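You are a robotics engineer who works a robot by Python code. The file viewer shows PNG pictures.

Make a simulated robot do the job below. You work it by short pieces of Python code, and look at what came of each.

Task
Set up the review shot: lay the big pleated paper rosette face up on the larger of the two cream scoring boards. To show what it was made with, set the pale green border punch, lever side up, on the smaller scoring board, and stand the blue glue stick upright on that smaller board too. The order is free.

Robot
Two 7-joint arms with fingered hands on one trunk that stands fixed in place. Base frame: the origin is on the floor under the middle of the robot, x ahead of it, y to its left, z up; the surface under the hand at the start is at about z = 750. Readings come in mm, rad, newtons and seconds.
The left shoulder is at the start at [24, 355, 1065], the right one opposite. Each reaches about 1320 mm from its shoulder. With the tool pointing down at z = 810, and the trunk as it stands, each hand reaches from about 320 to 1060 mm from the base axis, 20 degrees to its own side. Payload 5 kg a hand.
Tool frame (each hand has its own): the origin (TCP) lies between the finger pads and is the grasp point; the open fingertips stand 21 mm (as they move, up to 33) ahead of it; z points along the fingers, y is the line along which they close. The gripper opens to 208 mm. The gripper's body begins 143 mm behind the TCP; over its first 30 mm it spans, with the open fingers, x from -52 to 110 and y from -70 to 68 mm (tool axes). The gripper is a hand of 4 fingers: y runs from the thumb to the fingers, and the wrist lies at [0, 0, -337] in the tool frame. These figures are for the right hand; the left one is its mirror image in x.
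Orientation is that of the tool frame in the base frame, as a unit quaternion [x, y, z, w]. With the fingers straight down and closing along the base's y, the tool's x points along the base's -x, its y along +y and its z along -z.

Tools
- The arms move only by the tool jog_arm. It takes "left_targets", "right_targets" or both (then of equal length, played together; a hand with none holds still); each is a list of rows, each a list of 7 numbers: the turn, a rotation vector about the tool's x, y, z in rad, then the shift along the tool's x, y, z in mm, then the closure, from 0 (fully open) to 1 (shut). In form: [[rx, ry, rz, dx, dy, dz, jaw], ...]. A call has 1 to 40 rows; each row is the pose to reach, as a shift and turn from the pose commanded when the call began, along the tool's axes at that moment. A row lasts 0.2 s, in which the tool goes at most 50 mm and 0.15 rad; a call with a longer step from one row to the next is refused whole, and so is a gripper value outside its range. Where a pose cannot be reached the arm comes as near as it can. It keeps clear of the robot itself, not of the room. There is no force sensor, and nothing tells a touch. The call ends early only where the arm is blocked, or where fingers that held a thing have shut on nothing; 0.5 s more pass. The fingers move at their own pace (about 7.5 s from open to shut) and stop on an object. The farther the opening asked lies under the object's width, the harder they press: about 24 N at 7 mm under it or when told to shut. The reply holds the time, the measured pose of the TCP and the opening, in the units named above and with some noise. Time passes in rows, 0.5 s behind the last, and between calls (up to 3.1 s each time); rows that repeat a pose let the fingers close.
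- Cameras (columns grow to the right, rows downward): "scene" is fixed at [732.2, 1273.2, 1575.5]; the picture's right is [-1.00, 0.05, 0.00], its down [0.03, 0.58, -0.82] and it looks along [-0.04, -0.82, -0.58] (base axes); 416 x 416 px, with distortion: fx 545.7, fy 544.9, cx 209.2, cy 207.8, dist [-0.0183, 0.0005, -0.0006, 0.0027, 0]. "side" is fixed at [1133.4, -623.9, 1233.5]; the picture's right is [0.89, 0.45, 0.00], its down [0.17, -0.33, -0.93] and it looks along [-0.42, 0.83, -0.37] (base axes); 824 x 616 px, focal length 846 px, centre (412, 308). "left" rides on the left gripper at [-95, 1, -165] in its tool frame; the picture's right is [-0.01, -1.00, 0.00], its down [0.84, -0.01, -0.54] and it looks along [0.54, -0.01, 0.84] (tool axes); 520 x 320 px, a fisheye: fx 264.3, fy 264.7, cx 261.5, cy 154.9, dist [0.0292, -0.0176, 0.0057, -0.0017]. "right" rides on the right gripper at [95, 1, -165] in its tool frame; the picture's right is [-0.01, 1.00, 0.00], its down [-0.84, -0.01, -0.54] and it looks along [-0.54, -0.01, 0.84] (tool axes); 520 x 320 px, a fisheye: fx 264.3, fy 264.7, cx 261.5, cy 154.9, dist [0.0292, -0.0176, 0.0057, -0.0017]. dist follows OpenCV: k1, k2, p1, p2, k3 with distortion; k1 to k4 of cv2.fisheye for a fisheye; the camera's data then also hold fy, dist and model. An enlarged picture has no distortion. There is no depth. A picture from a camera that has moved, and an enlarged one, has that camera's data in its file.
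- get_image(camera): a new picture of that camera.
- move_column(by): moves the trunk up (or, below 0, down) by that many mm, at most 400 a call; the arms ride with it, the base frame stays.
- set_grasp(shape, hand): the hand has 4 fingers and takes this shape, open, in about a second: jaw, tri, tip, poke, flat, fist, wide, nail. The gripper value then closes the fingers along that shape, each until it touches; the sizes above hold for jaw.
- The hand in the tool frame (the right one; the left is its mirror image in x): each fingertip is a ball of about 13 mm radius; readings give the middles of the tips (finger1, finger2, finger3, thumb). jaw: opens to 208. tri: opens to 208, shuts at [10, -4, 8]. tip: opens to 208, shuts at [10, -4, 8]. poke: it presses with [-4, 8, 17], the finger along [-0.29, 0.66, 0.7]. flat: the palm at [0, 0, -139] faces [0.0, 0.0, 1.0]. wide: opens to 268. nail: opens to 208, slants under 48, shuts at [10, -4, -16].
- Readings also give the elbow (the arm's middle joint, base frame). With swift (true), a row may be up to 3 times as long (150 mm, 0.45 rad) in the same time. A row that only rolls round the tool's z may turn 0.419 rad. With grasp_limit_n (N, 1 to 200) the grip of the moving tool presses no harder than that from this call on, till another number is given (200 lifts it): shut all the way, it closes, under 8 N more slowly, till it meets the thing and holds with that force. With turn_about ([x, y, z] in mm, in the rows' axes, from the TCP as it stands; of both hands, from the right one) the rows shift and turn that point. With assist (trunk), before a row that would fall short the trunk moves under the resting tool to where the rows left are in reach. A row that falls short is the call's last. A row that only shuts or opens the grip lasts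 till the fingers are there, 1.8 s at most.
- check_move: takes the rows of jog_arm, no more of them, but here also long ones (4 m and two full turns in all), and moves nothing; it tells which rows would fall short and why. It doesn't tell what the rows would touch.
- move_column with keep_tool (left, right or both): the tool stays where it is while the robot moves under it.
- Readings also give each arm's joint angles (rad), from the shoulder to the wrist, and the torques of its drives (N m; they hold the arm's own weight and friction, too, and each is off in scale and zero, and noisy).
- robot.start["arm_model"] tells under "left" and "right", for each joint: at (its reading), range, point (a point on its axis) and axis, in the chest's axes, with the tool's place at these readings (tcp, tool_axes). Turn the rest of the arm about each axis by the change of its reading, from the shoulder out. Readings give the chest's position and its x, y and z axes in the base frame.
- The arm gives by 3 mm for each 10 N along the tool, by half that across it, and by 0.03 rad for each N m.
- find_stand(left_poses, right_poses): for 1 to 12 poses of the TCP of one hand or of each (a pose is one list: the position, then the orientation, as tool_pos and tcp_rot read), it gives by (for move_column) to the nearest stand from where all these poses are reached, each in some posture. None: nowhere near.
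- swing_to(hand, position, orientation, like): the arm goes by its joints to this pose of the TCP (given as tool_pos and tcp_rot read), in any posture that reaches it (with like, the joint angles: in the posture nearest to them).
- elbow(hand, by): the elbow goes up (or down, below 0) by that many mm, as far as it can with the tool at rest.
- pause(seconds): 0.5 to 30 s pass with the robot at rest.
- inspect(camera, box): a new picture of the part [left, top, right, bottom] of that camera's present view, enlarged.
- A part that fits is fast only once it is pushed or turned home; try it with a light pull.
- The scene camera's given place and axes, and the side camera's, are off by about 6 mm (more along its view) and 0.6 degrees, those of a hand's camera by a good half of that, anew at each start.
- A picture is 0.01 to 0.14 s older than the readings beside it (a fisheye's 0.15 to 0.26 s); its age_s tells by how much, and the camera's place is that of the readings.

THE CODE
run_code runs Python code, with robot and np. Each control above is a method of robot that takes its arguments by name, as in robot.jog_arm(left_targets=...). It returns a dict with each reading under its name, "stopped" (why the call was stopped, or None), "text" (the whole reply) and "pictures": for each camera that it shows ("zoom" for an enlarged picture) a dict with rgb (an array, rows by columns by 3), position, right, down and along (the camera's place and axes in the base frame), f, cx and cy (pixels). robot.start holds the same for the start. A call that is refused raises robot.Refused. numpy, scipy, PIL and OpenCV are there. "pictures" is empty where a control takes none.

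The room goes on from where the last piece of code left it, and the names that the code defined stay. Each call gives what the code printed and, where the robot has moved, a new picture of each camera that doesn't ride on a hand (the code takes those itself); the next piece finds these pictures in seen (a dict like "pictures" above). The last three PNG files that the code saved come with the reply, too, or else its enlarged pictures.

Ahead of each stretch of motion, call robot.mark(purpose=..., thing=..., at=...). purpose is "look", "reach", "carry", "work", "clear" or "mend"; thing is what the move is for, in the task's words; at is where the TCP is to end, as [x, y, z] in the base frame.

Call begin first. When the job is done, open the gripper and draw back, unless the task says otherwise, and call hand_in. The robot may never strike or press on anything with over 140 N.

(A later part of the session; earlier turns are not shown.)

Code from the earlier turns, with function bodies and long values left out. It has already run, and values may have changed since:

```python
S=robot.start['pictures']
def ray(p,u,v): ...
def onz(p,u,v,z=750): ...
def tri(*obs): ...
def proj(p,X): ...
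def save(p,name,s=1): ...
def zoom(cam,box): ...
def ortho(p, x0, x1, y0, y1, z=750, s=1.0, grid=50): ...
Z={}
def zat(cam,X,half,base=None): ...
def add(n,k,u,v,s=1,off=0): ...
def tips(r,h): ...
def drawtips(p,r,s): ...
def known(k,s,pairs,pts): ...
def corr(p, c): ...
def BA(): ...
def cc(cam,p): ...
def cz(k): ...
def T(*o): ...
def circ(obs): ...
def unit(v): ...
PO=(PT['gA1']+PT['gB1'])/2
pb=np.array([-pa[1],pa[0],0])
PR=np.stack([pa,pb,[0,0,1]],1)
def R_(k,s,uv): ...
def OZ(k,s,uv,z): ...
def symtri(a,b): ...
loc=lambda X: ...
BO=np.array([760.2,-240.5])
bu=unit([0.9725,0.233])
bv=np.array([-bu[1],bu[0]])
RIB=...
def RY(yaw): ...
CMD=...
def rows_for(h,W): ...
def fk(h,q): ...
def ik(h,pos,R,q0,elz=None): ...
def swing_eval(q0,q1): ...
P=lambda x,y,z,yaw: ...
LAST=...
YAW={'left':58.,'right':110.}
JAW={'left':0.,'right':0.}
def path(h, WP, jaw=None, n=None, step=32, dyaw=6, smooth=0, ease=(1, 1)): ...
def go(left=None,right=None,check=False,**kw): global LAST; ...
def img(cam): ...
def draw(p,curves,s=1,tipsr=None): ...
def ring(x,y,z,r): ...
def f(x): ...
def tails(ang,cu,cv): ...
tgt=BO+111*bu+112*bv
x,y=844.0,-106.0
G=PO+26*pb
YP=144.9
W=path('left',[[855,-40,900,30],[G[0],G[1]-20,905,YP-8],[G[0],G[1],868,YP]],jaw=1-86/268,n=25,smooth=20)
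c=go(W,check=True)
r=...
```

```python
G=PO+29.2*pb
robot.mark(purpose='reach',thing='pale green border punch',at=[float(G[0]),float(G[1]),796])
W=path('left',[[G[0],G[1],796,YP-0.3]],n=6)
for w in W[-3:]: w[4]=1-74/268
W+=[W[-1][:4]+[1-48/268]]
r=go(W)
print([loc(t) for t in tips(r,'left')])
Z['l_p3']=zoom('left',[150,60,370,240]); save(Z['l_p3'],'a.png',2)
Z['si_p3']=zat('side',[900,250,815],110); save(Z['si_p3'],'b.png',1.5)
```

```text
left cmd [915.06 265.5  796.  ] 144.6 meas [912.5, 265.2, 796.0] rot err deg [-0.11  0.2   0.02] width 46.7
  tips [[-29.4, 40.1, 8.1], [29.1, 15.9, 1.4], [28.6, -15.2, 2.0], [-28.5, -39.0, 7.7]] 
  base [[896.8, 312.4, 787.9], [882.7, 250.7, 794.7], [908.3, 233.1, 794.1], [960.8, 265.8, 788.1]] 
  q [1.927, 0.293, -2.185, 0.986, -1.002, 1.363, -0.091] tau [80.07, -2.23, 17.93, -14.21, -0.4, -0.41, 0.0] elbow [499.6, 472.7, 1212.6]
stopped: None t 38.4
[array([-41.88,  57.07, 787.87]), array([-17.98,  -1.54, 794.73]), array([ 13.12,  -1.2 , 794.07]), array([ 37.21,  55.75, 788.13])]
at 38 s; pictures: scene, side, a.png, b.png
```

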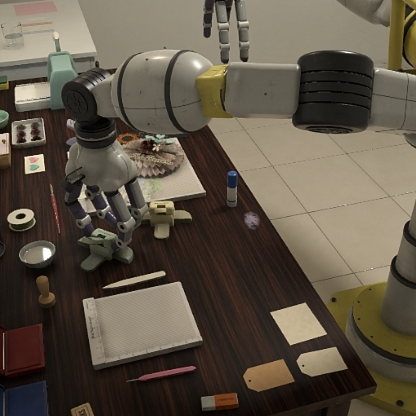

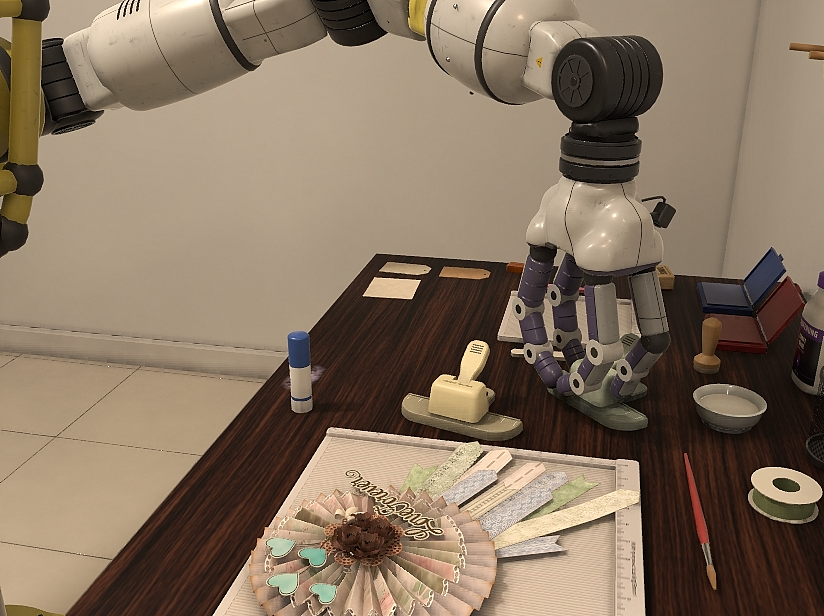

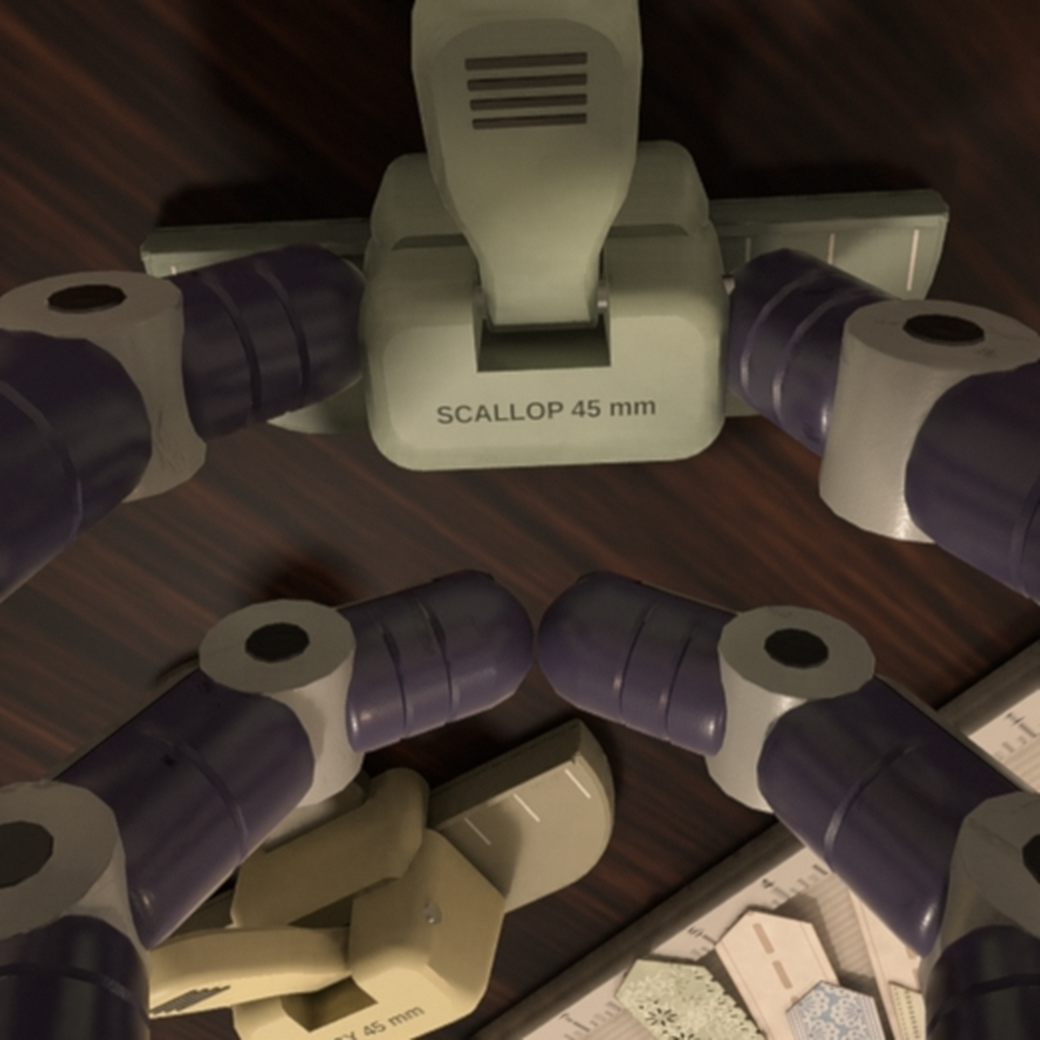

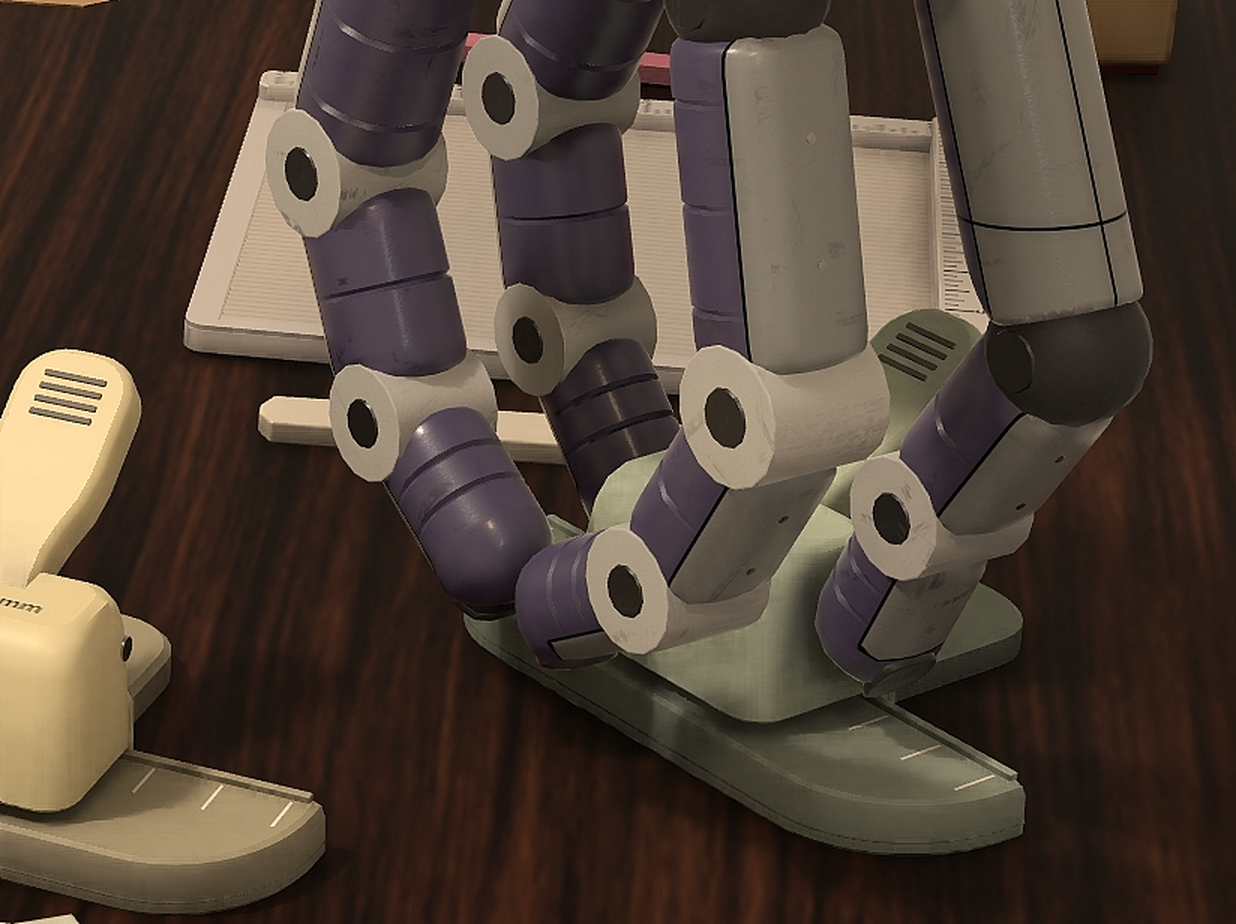

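```python
Z['sc_p3']=zat('scene',[920,300,790],50); save(draw(cz('sc_p3'),[],2.5,LAST),'a.png')
Z['l_p4']=zoom('left',[120,0,400,200]); save(Z['l_p4'],'b.png',2)
save(np.hstack([S['scene']['rgb'],seen['scene']['rgb']]),'c.png',2)
print(r['text'])
for n,uv in [('S',(446,415)),('m',(653,406)),('nA',(478,372)),('nB',(611,365))]:
    X=OZ('l_p3',2,uv,800.8); print(n,X,loc(X))
for n,uv in [('B1',(974,782)),('B2',(921,753)),('B3',(869,723))]:
    X=OZ('si_p3',1.5,uv,763); print(n,X,loc(X))
print(T(('si_p3',1.5,(974,782)),('l_p3',2,(913,258))))
print(T(('si_p3',1.5,(917,349)),('l_p3',2,(528,91))))
```

```text
clock: 38.4
left_tool_pos: [912.5, 265.2, 796.0]
left_tcp_rot: [-0.459, 0.889, 0.0, -0.002]
left_grip_width: 46.7
left_shape: wide
left_fingertips: [[-29.4, 40.1, 8.1], [29.1, 15.9, 1.4], [28.6, -15.2, 2.0], [-28.5, -39.0, 7.7]]
left_joint angles: [1.927, 0.293, -2.185, 0.986, -1.002, 1.363, -0.091]
left_joint torques: [80.07, -2.23, 17.93, -14.21, -0.4, -0.41, 0.0]
left_elbow: [499.6, 472.7, 1212.6]
right_tool_pos: [600.8, -401.0, 999.4]
right_tcp_rot: [-0.088, 0.996, -0.001, -0.001]
right_grip_width: 207.8
right_shape: jaw
right_fingertips: [[28.7, 115.8, 9.1], [-29.0, 116.2, 8.5], [-29.3, -115.6, 8.9], [29.4, -117.0, 7.7]]
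right_joint angles: [2.009, 0.962, -1.552, 1.878, -1.22, 1.843, 2.363]
right_joint torques: [51.34, -13.04, 24.11, -1.33, -0.12, 0.99, 0.0]
right_elbow: [316.3, -752.6, 1195.4]
left joints allow a turn about the tool's z of: [2.967, -3.142]
trunk travel left (down, up): [-443.0, 178.0]
chest position: [3.8, -0.4, 1066.1]
chest axes: [[0.9999, 0.0, -0.0139], [0.0, 1.0, 0.0], [0.0139, 0.0, 0.9999]]
S [911.94 290.07 800.8 ] [-16.68  47.52 800.8 ]
m [939.6  272.99 800.8 ] [ 15.78  49.43 800.8 ]
nA [920.4  293.15 800.8 ] [-11.52  54.9  800.8 ]
nB [937.89 282.56 800.8 ] [  8.88  56.28 800.8 ]
B1 [985.11 253.6  763.  ] [ 64.16  59.72 763.  ]
B2 [972.64 261.01 763.  ] [ 49.7   58.61 763.  ]
B3 [959.95 269.12 763.  ] [ 34.66  57.96 763.  ]
(array([985.7, 254. , 762.9]), [0.7, 0.7])
(array([951.8, 325.9, 823.7]), [0.7, 0.7])
at 38 s; pictures: a.png, b.png, c.png
```

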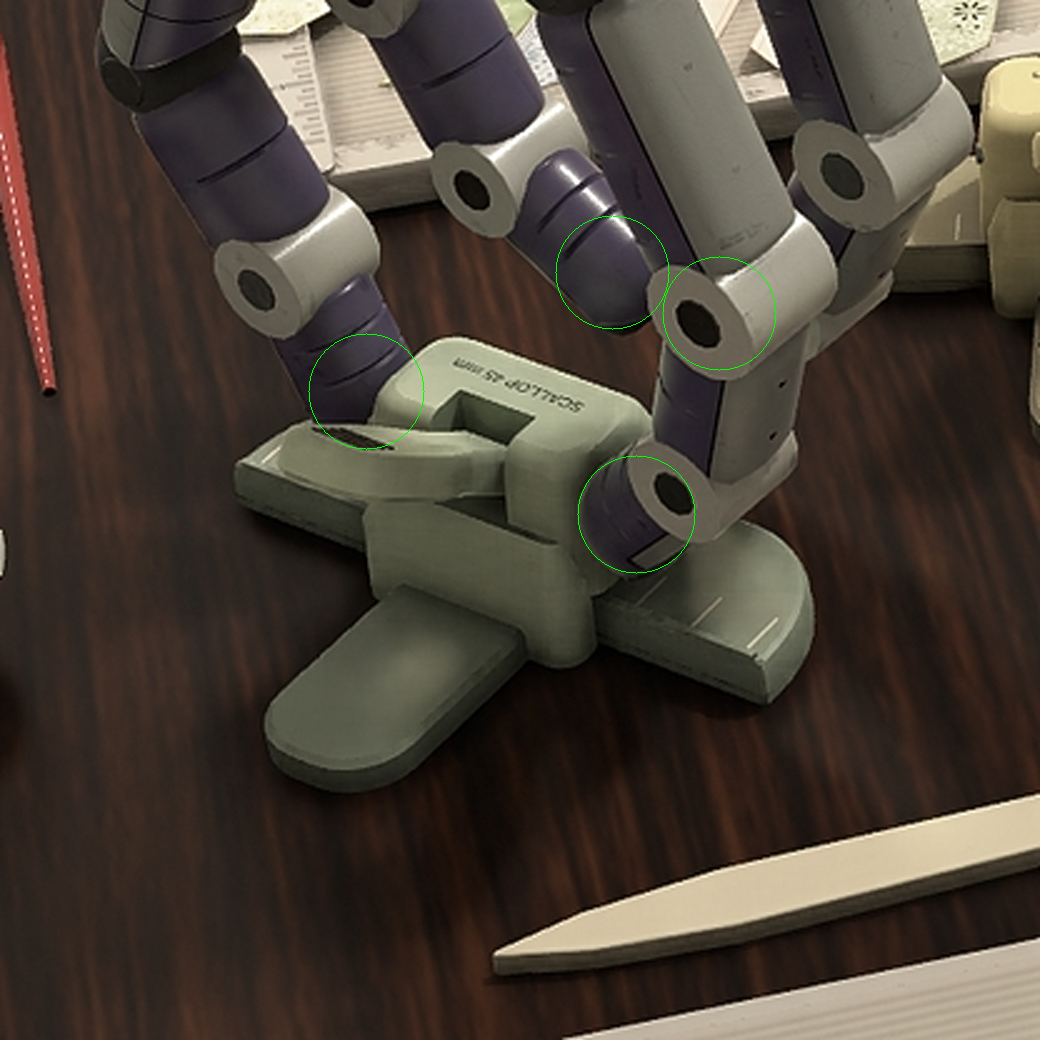

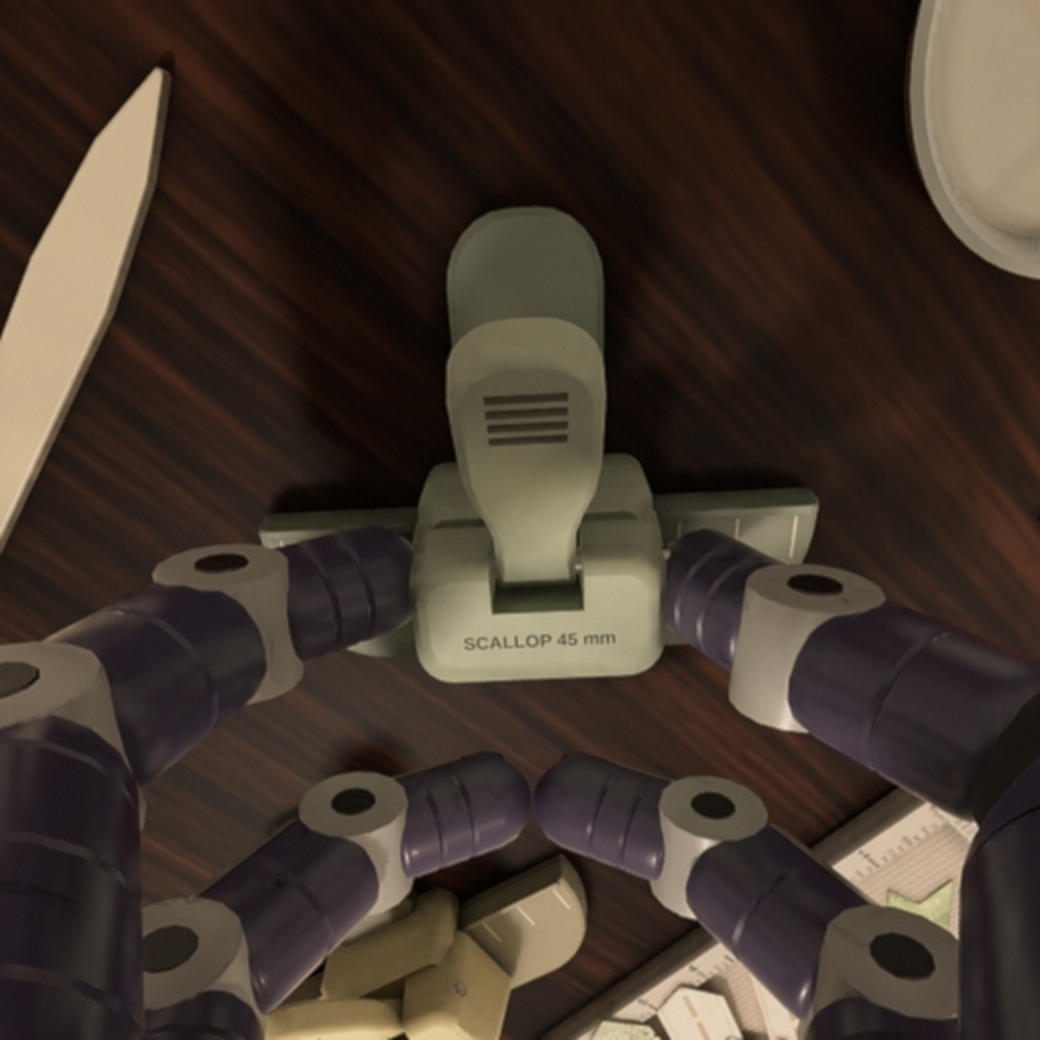

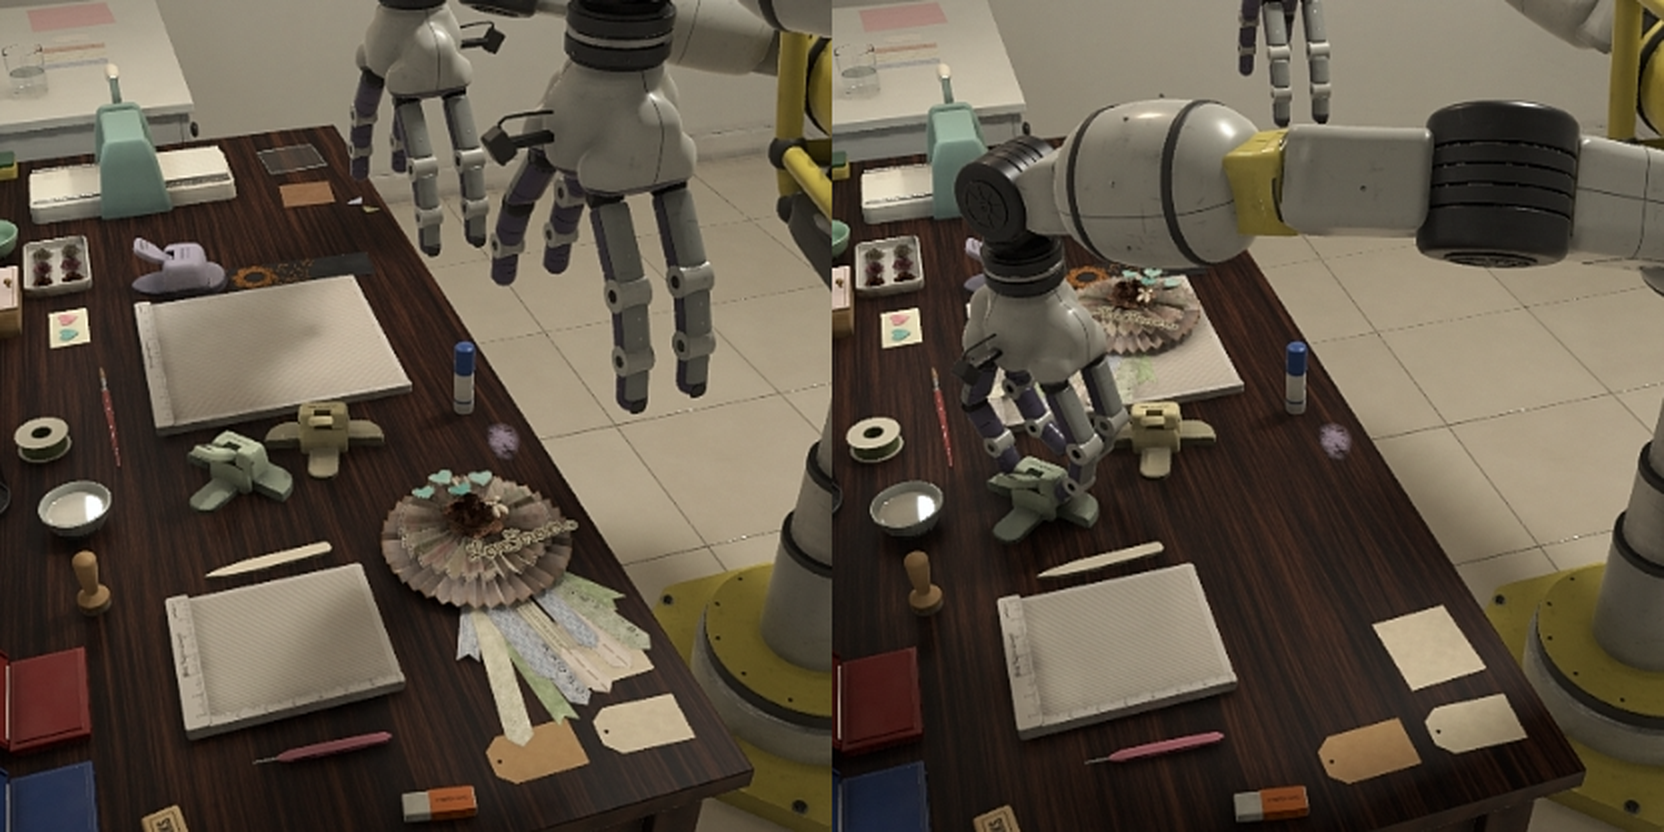

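```python
SO=np.array([753.2,409.3]); su=unit([0.973,0.231]); sv=np.array([-su[1],su[0]])
robot.mark(purpose='carry',thing='pale green border punch',at=[844,458,804])
x,y,_=CMD['left'][0]
W=[[x,y,z,YAW['left'],JAW['left']] for z in (799,805,813,822,830)]
r=go(W)
Z['l_p5']=zoom('left',[120,0,400,200]); save(Z['l_p5'],'a.png',2)
Z['si_p5']=zat('side',[930,290,815],110); save(Z['si_p5'],'b.png',1.5)
Z['sc_p5']=zat('scene',[920,300,810],50); save(Z['sc_p5'],'c.png',2.5)
```

```text
left cmd [915.06 265.5  830.  ] 144.6 meas [911.2, 264.9, 832.1] rot err deg [-0.11  0.2   0.02] width 48.7
  tips [[-28.9, 40.9, 8.8], [28.8, 32.7, 6.2], [28.9, -31.8, 7.0], [-29.1, -38.8, 8.5]] 
  base [[894.6, 312.1, 823.3], [867.8, 260.3, 826.1], [920.4, 222.9, 825.1], [959.7, 266.1, 823.4]] 
  q [1.958, 0.293, -2.168, 0.979, -0.995, 1.405, -0.091] tau [80.45, -1.43, 18.54, -14.98, -0.37, -0.53, -0.1] elbow [491.9, 474.3, 1225.4]
stopped: None t 39.9
at 40 s; pictures: scene, side, a.png, b.png, c.png
```

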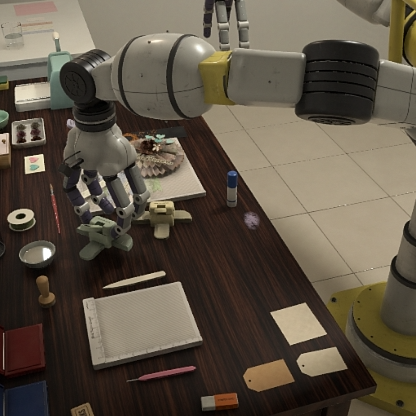

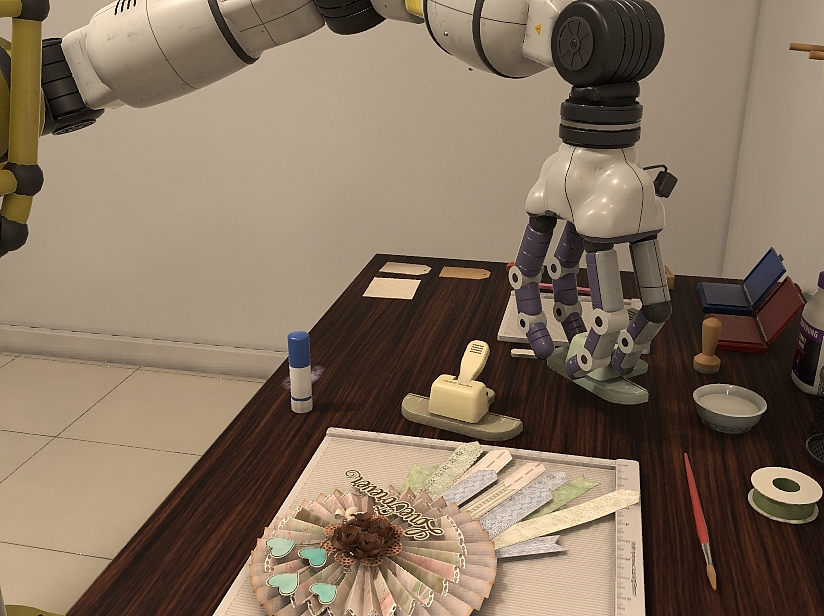

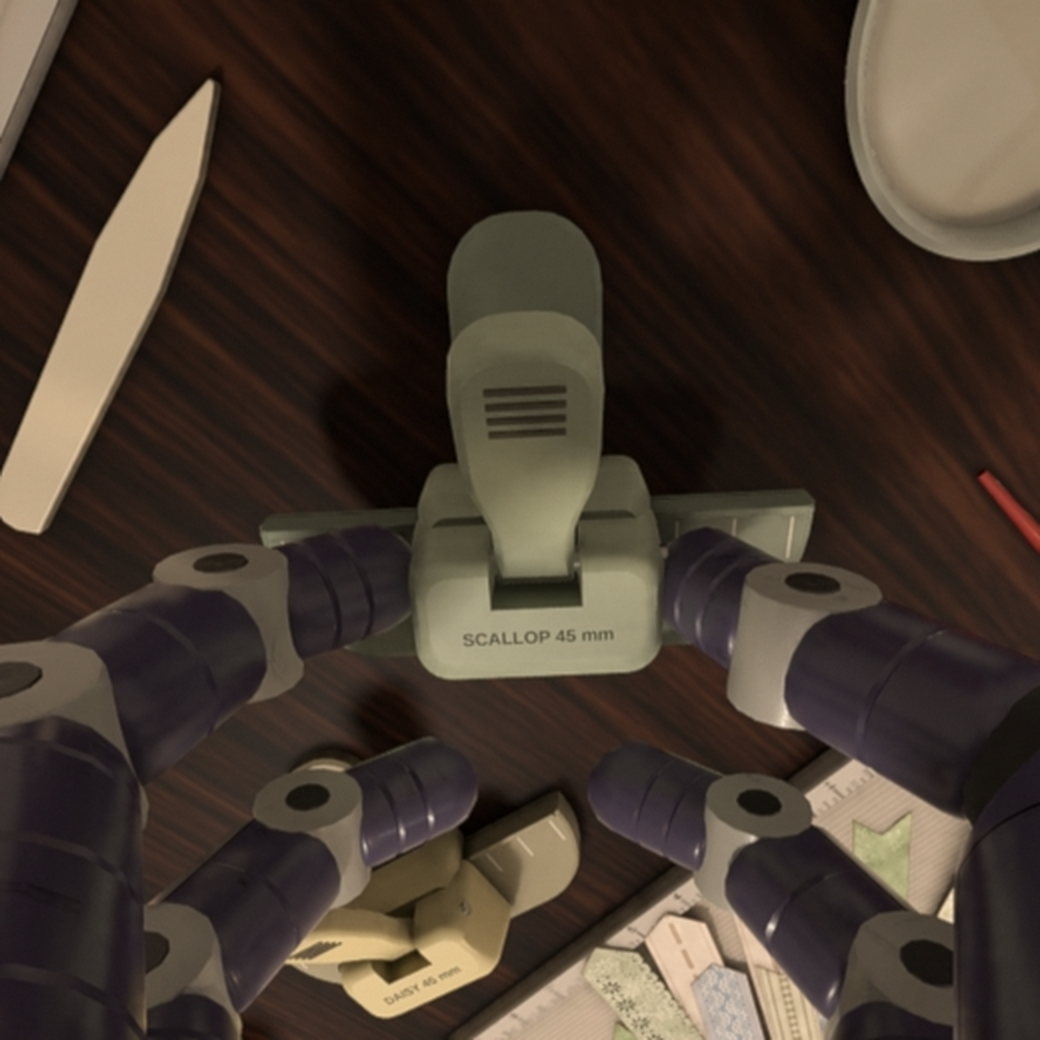

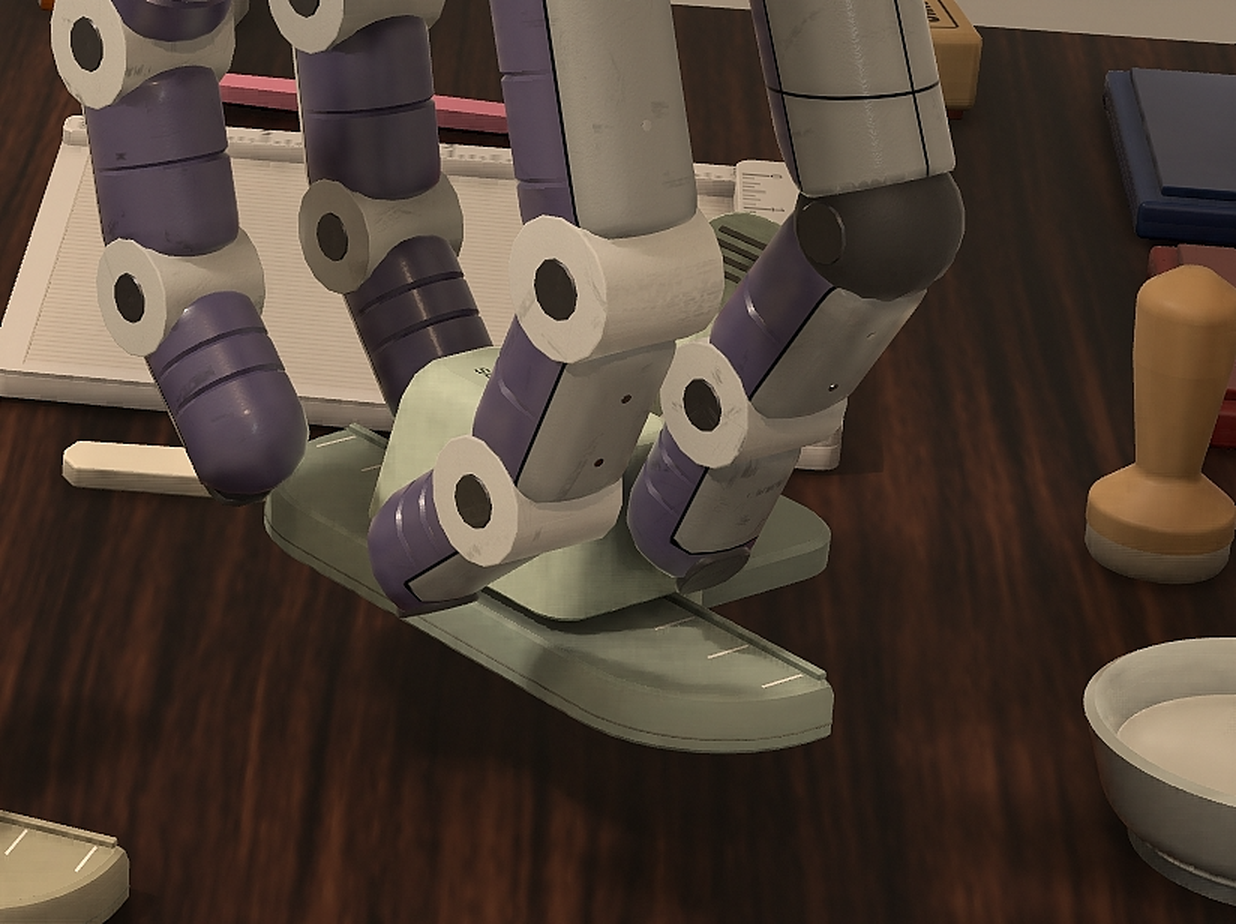

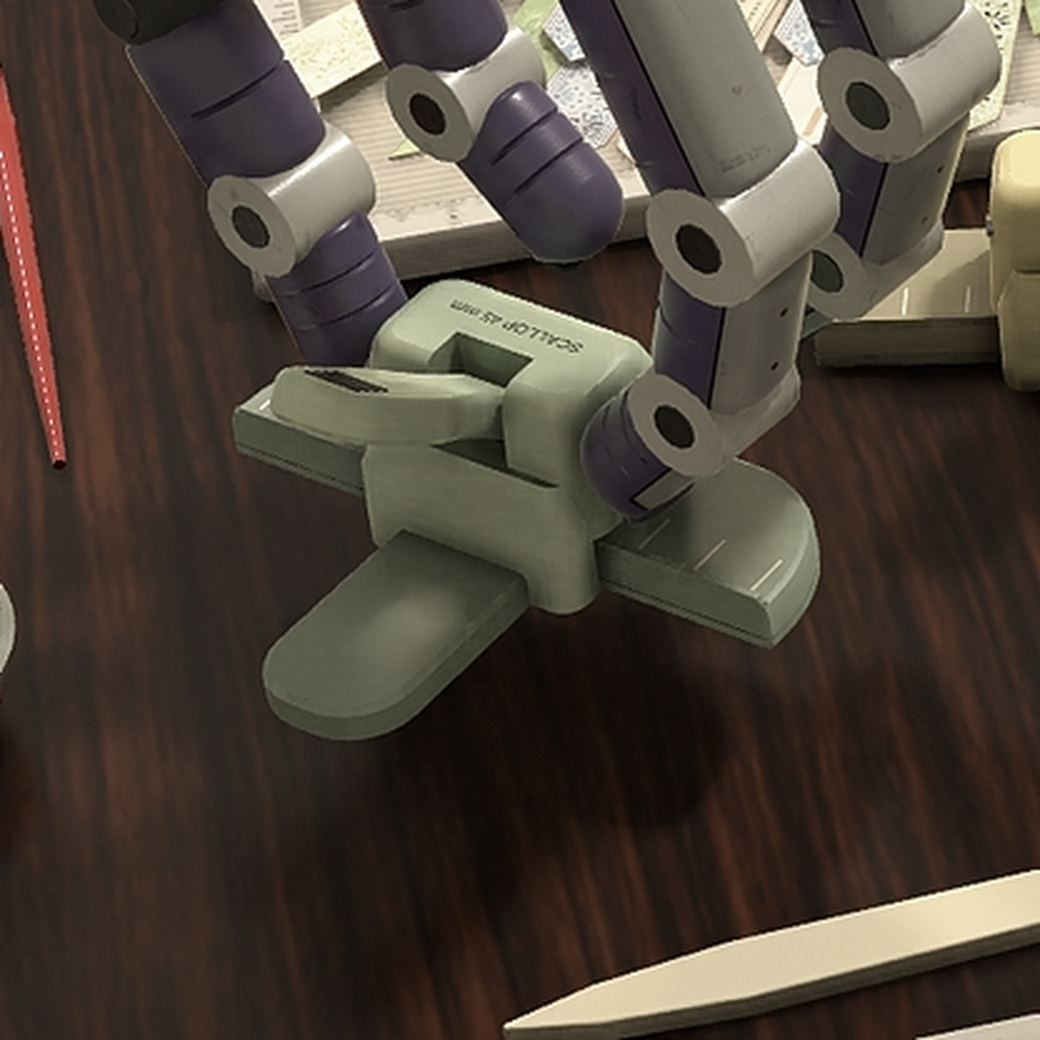

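```python
A1=OZ('sc_p5',2.5,(767,573),798.5); B1=OZ('si_p5',1.5,(782,681),798.5); B1t=T(('si_p5',1.5,(782,681)),('l_p5',2,(791,524)))
print(A1,B1,B1t,np.linalg.norm(A1-B1))
B1=B1t[0]; A1=OZ('sc_p5',2.5,(767,573),B1[2]); print(A1,np.linalg.norm(A1-B1))
O=(A1+B1)/2; an=np.degrees(np.arctan2(*(B1-A1)[1::-1])); print(O,an)
offt=RY(YAW['left']).inv().apply(O-np.array([911.8,265,831.5])); print(offt)
Y2=YAW['left']+13.35-an; T2=np.r_[SO+98*su+55*sv,0]-RY(Y2).apply(offt); print(Y2,T2)
W=path('left',[[900,310,842,YAW['left']+12],[T2[0]+1.5,T2[1],838,Y2],[T2[0]+1.5,T2[1],818,Y2]],step=24,dyaw=5,smooth=10)
c=go(W,check=True); print(len(W),c)
if c.startswith('every') and abs(np.linalg.norm(A1-B1)-134.7)<3:
    robot.mark(purpose='carry',thing='pale green border punch',at=[float(T2[0]),float(T2[1]),804])
    r=go(W)
    Z['l_p6']=zoom('left',[120,0,400,200]); save(Z['l_p6'],'a.png',2)
    Z['si_p6']=zat('side',[835,510,790],90); save(Z['si_p6'],'b.png',1.5)
    Z['sc_p6']=zat('scene',[835,510,780],68); save(Z['sc_p6'],'c.png',2.5)
```

```text
[868.92 322.37 798.5 ] [983.77 247.94 798.5 ] (array([984.4, 252.8, 796.2]), [1.4, 1.4]) 136.8567010532213
[869.33 319.56 796.2 ] 133.0338878140735
[926.86 286.18 796.2 ] -30.120615445850472
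[-25.99  -0.01  35.3 ]
188.07061544585045 [839.48 459.71  35.3 ]
12 every row is in reach
left fingertips at the last pose, as now bent (base frame): [[795.0, 482.0, 809.0], [812.0, 425.0, 811.0], [875.0, 434.0, 811.0], [874.0, 493.0, 809.0]]
left cmd [840.98 459.71 818.  ] 188.07061544585042 meas [839.6, 458.9, 817.4] rot err deg [-0.15 -0.17 -0.21] width 48.4
  tips [[-28.9, 40.9, 8.8], [28.2, 29.1, 5.7], [28.7, -28.1, 4.8], [-30.2, -39.0, 8.9]] 
  base [[795.2, 481.9, 808.4], [814.6, 427.0, 811.7], [871.4, 434.3, 812.8], [874.1, 494.1, 808.5]] 
  q [2.019, 0.67, -2.149, 1.292, -1.161, 1.393, 0.623] tau [71.94, -11.45, 24.04, -11.06, -0.3, -0.59, -0.16] elbow [411.5, 651.5, 1224.2]
stopped: None t 42.9
at 43 s; pictures: scene, side, a.png, b.png, c.png
```

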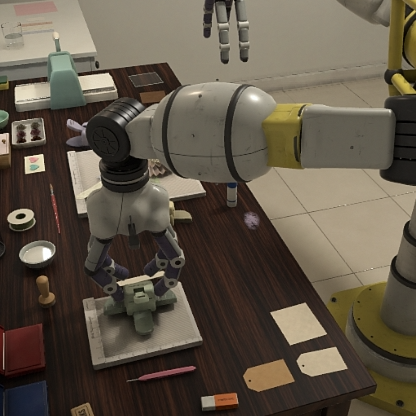

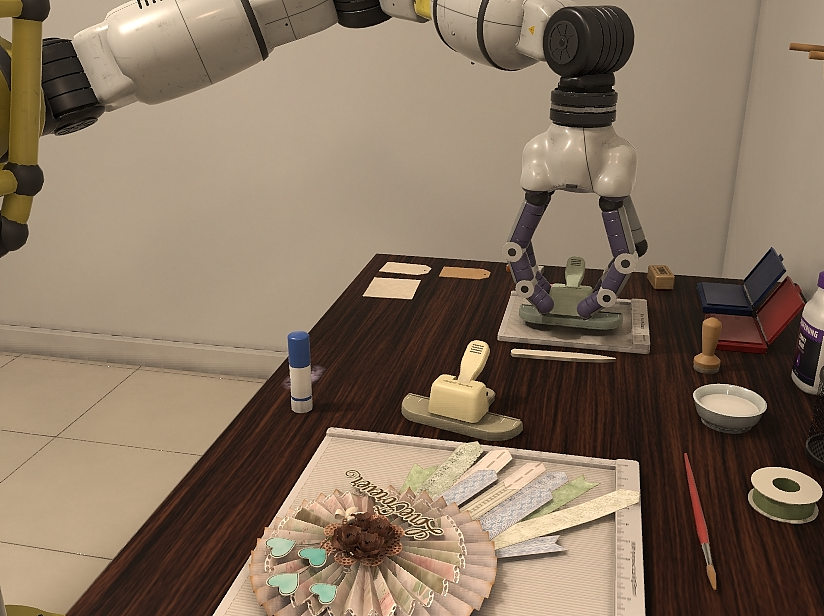

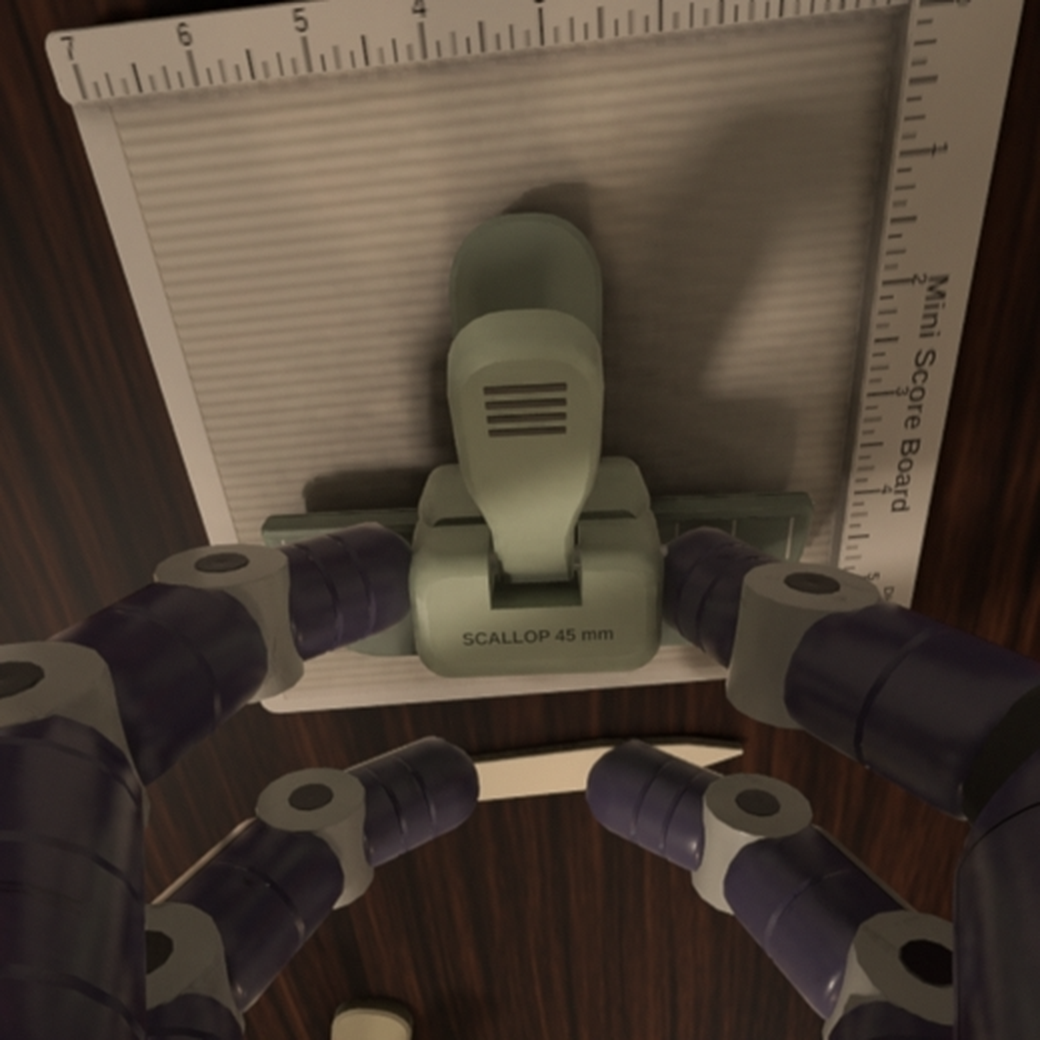

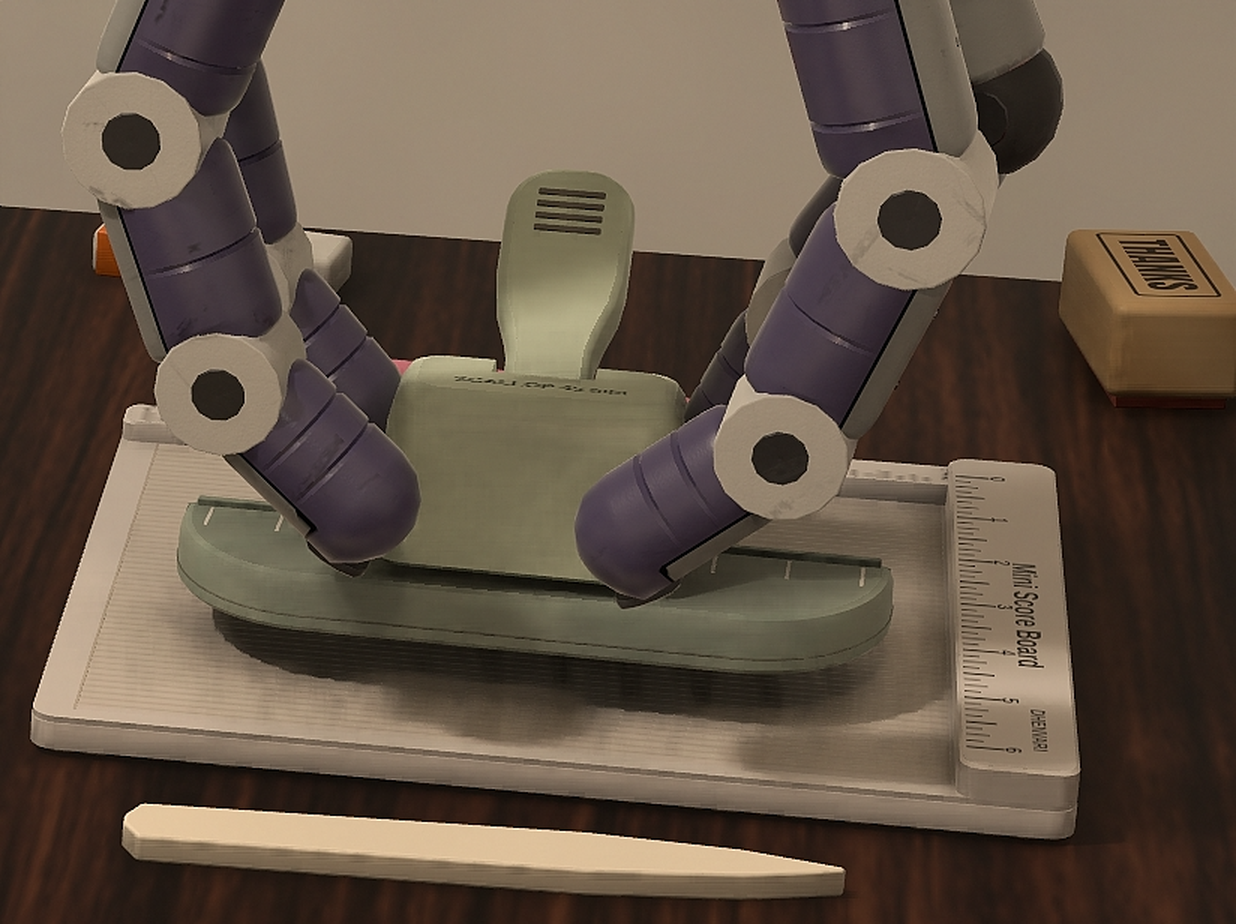

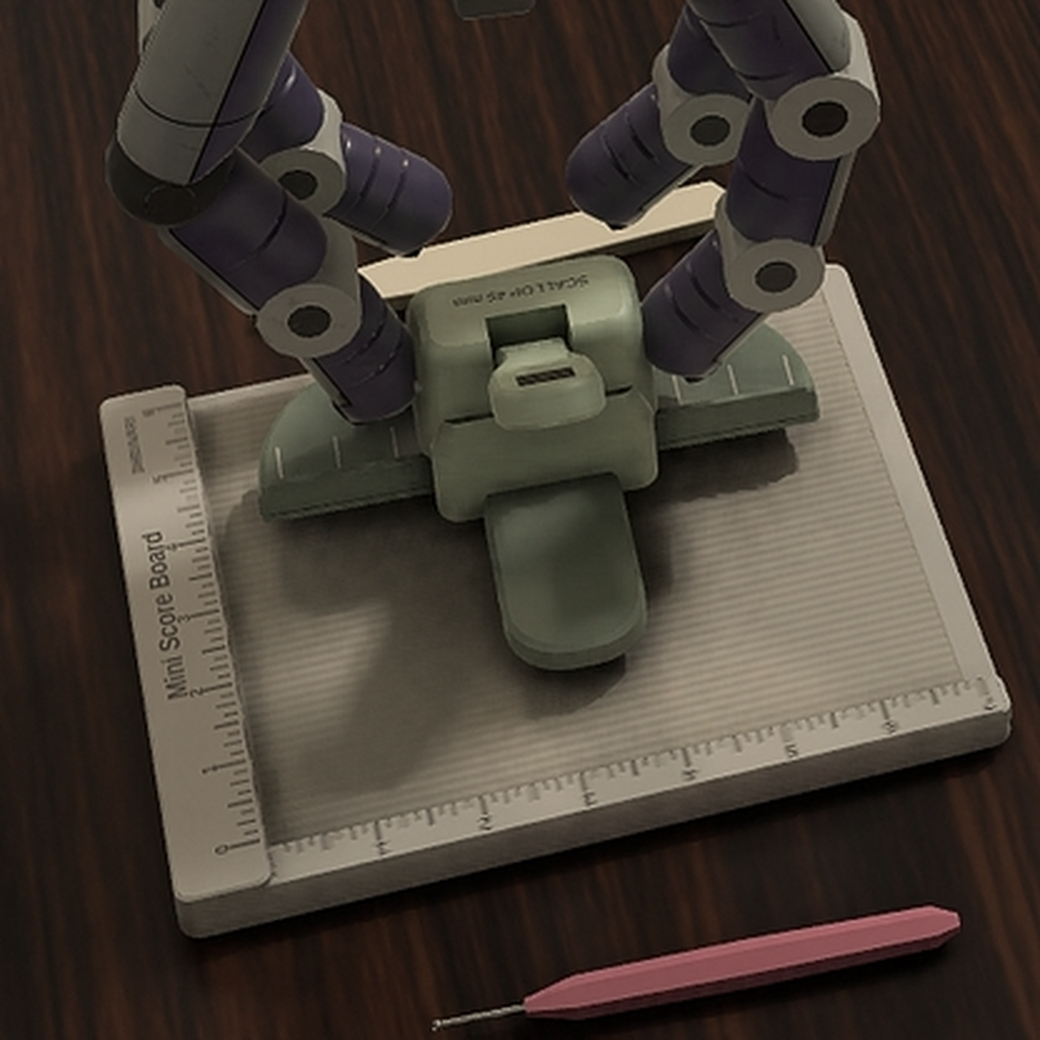

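```python
A=T(('sc_p6',2.5,(787,369)),('si_p6',1.5,(209,517))); B=T(('sc_p6',2.5,(280,463)),('si_p6',1.5,(863,576))); print(A,B)
for X in (A[0],B[0]): print((X[:2]-SO)@su,(X[:2]-SO)@sv,X[2]-11.7-759.5)
x,y,_=CMD['left'][0]; yw=YAW['left']; j=JAW['left']
drop=(A[0][2]+B[0][2])/2-11.7-759.5; zf=818-drop-0.3; print(zf)
assert 803<zf<808
robot.mark(purpose='carry',thing='pale green border punch',at=[float(x),float(y),float(zf)])
r=go([[x,y,z,yw,j] for z in (813,zf+3.5,zf+1,zf)])
robot.mark(purpose='clear',thing='pale green border punch',at=[float(x),float(y),890])
jo=1-84/268
r=go([[x,y,zf,yw,jo]]+[[x,y,z,yw,jo] for z in (815,838,868,890)])
Z['si_p7']=zat('side',[835,510,790],90); save(Z['si_p7'],'b.png',1.5)
Z['sc_p7']=zat('scene',[835,510,780],68); save(Z['sc_p7'],'c.png',2.5)
```

```text
(array([769. , 472.1, 782.7]), [0.2, 0.2]) (array([900.8, 499. , 783.1]), [0.1, 0.1])
29.87885548175426 57.452014717505286 11.5
164.32810540163155 53.18010694902974 11.899999999999977
806.0
left cmd [840.98 459.71 806.  ] 188.07061544585042 meas [838.3, 458.9, 805.3] rot err deg [ 0.25 -0.06 -0.37] width 50.8
  tips [[-28.9, 40.9, 8.8], [30.1, 33.2, 7.1], [28.2, -33.1, 7.0], [-29.9, -40.1, 9.3]] 
  base [[793.9, 482.1, 796.6], [809.4, 424.7, 798.0], [874.9, 435.4, 798.2], [874.0, 493.9, 796.2]] 
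  q [2.007, 0.672, -2.15, 1.299, -1.169, 1.381, 0.628] tau [70.75, -11.55, 22.93, -10.24, -0.44, -0.47, -0.02] elbow [414.8, 649.1, 1217.6]
stopped: None t 44.2
left cmd [840.98 459.71 890.  ] 188.07061544585042 meas [840.1, 458.6, 891.2] rot err deg [0.08 0.09 0.12] width 83.3
  tips [[-29.2, 55.3, 8.9], [28.7, 52.9, 8.8], [29.7, -55.0, 8.6], [-29.6, -54.9, 8.8]] 
  base [[781.2, 479.6, 882.4], [791.8, 422.7, 882.4], [898.8, 437.0, 882.5], [890.2, 495.7, 882.4]] 
  q [2.087, 0.654, -2.126, 1.25, -1.124, 1.487, 0.611] tau [69.42, -12.17, 21.99, -11.66, -0.36, -0.55, -0.07] elbow [402.9, 638.7, 1252.1]
stopped: None t 46.5
at 47 s; pictures: scene, side, b.png, c.png
```

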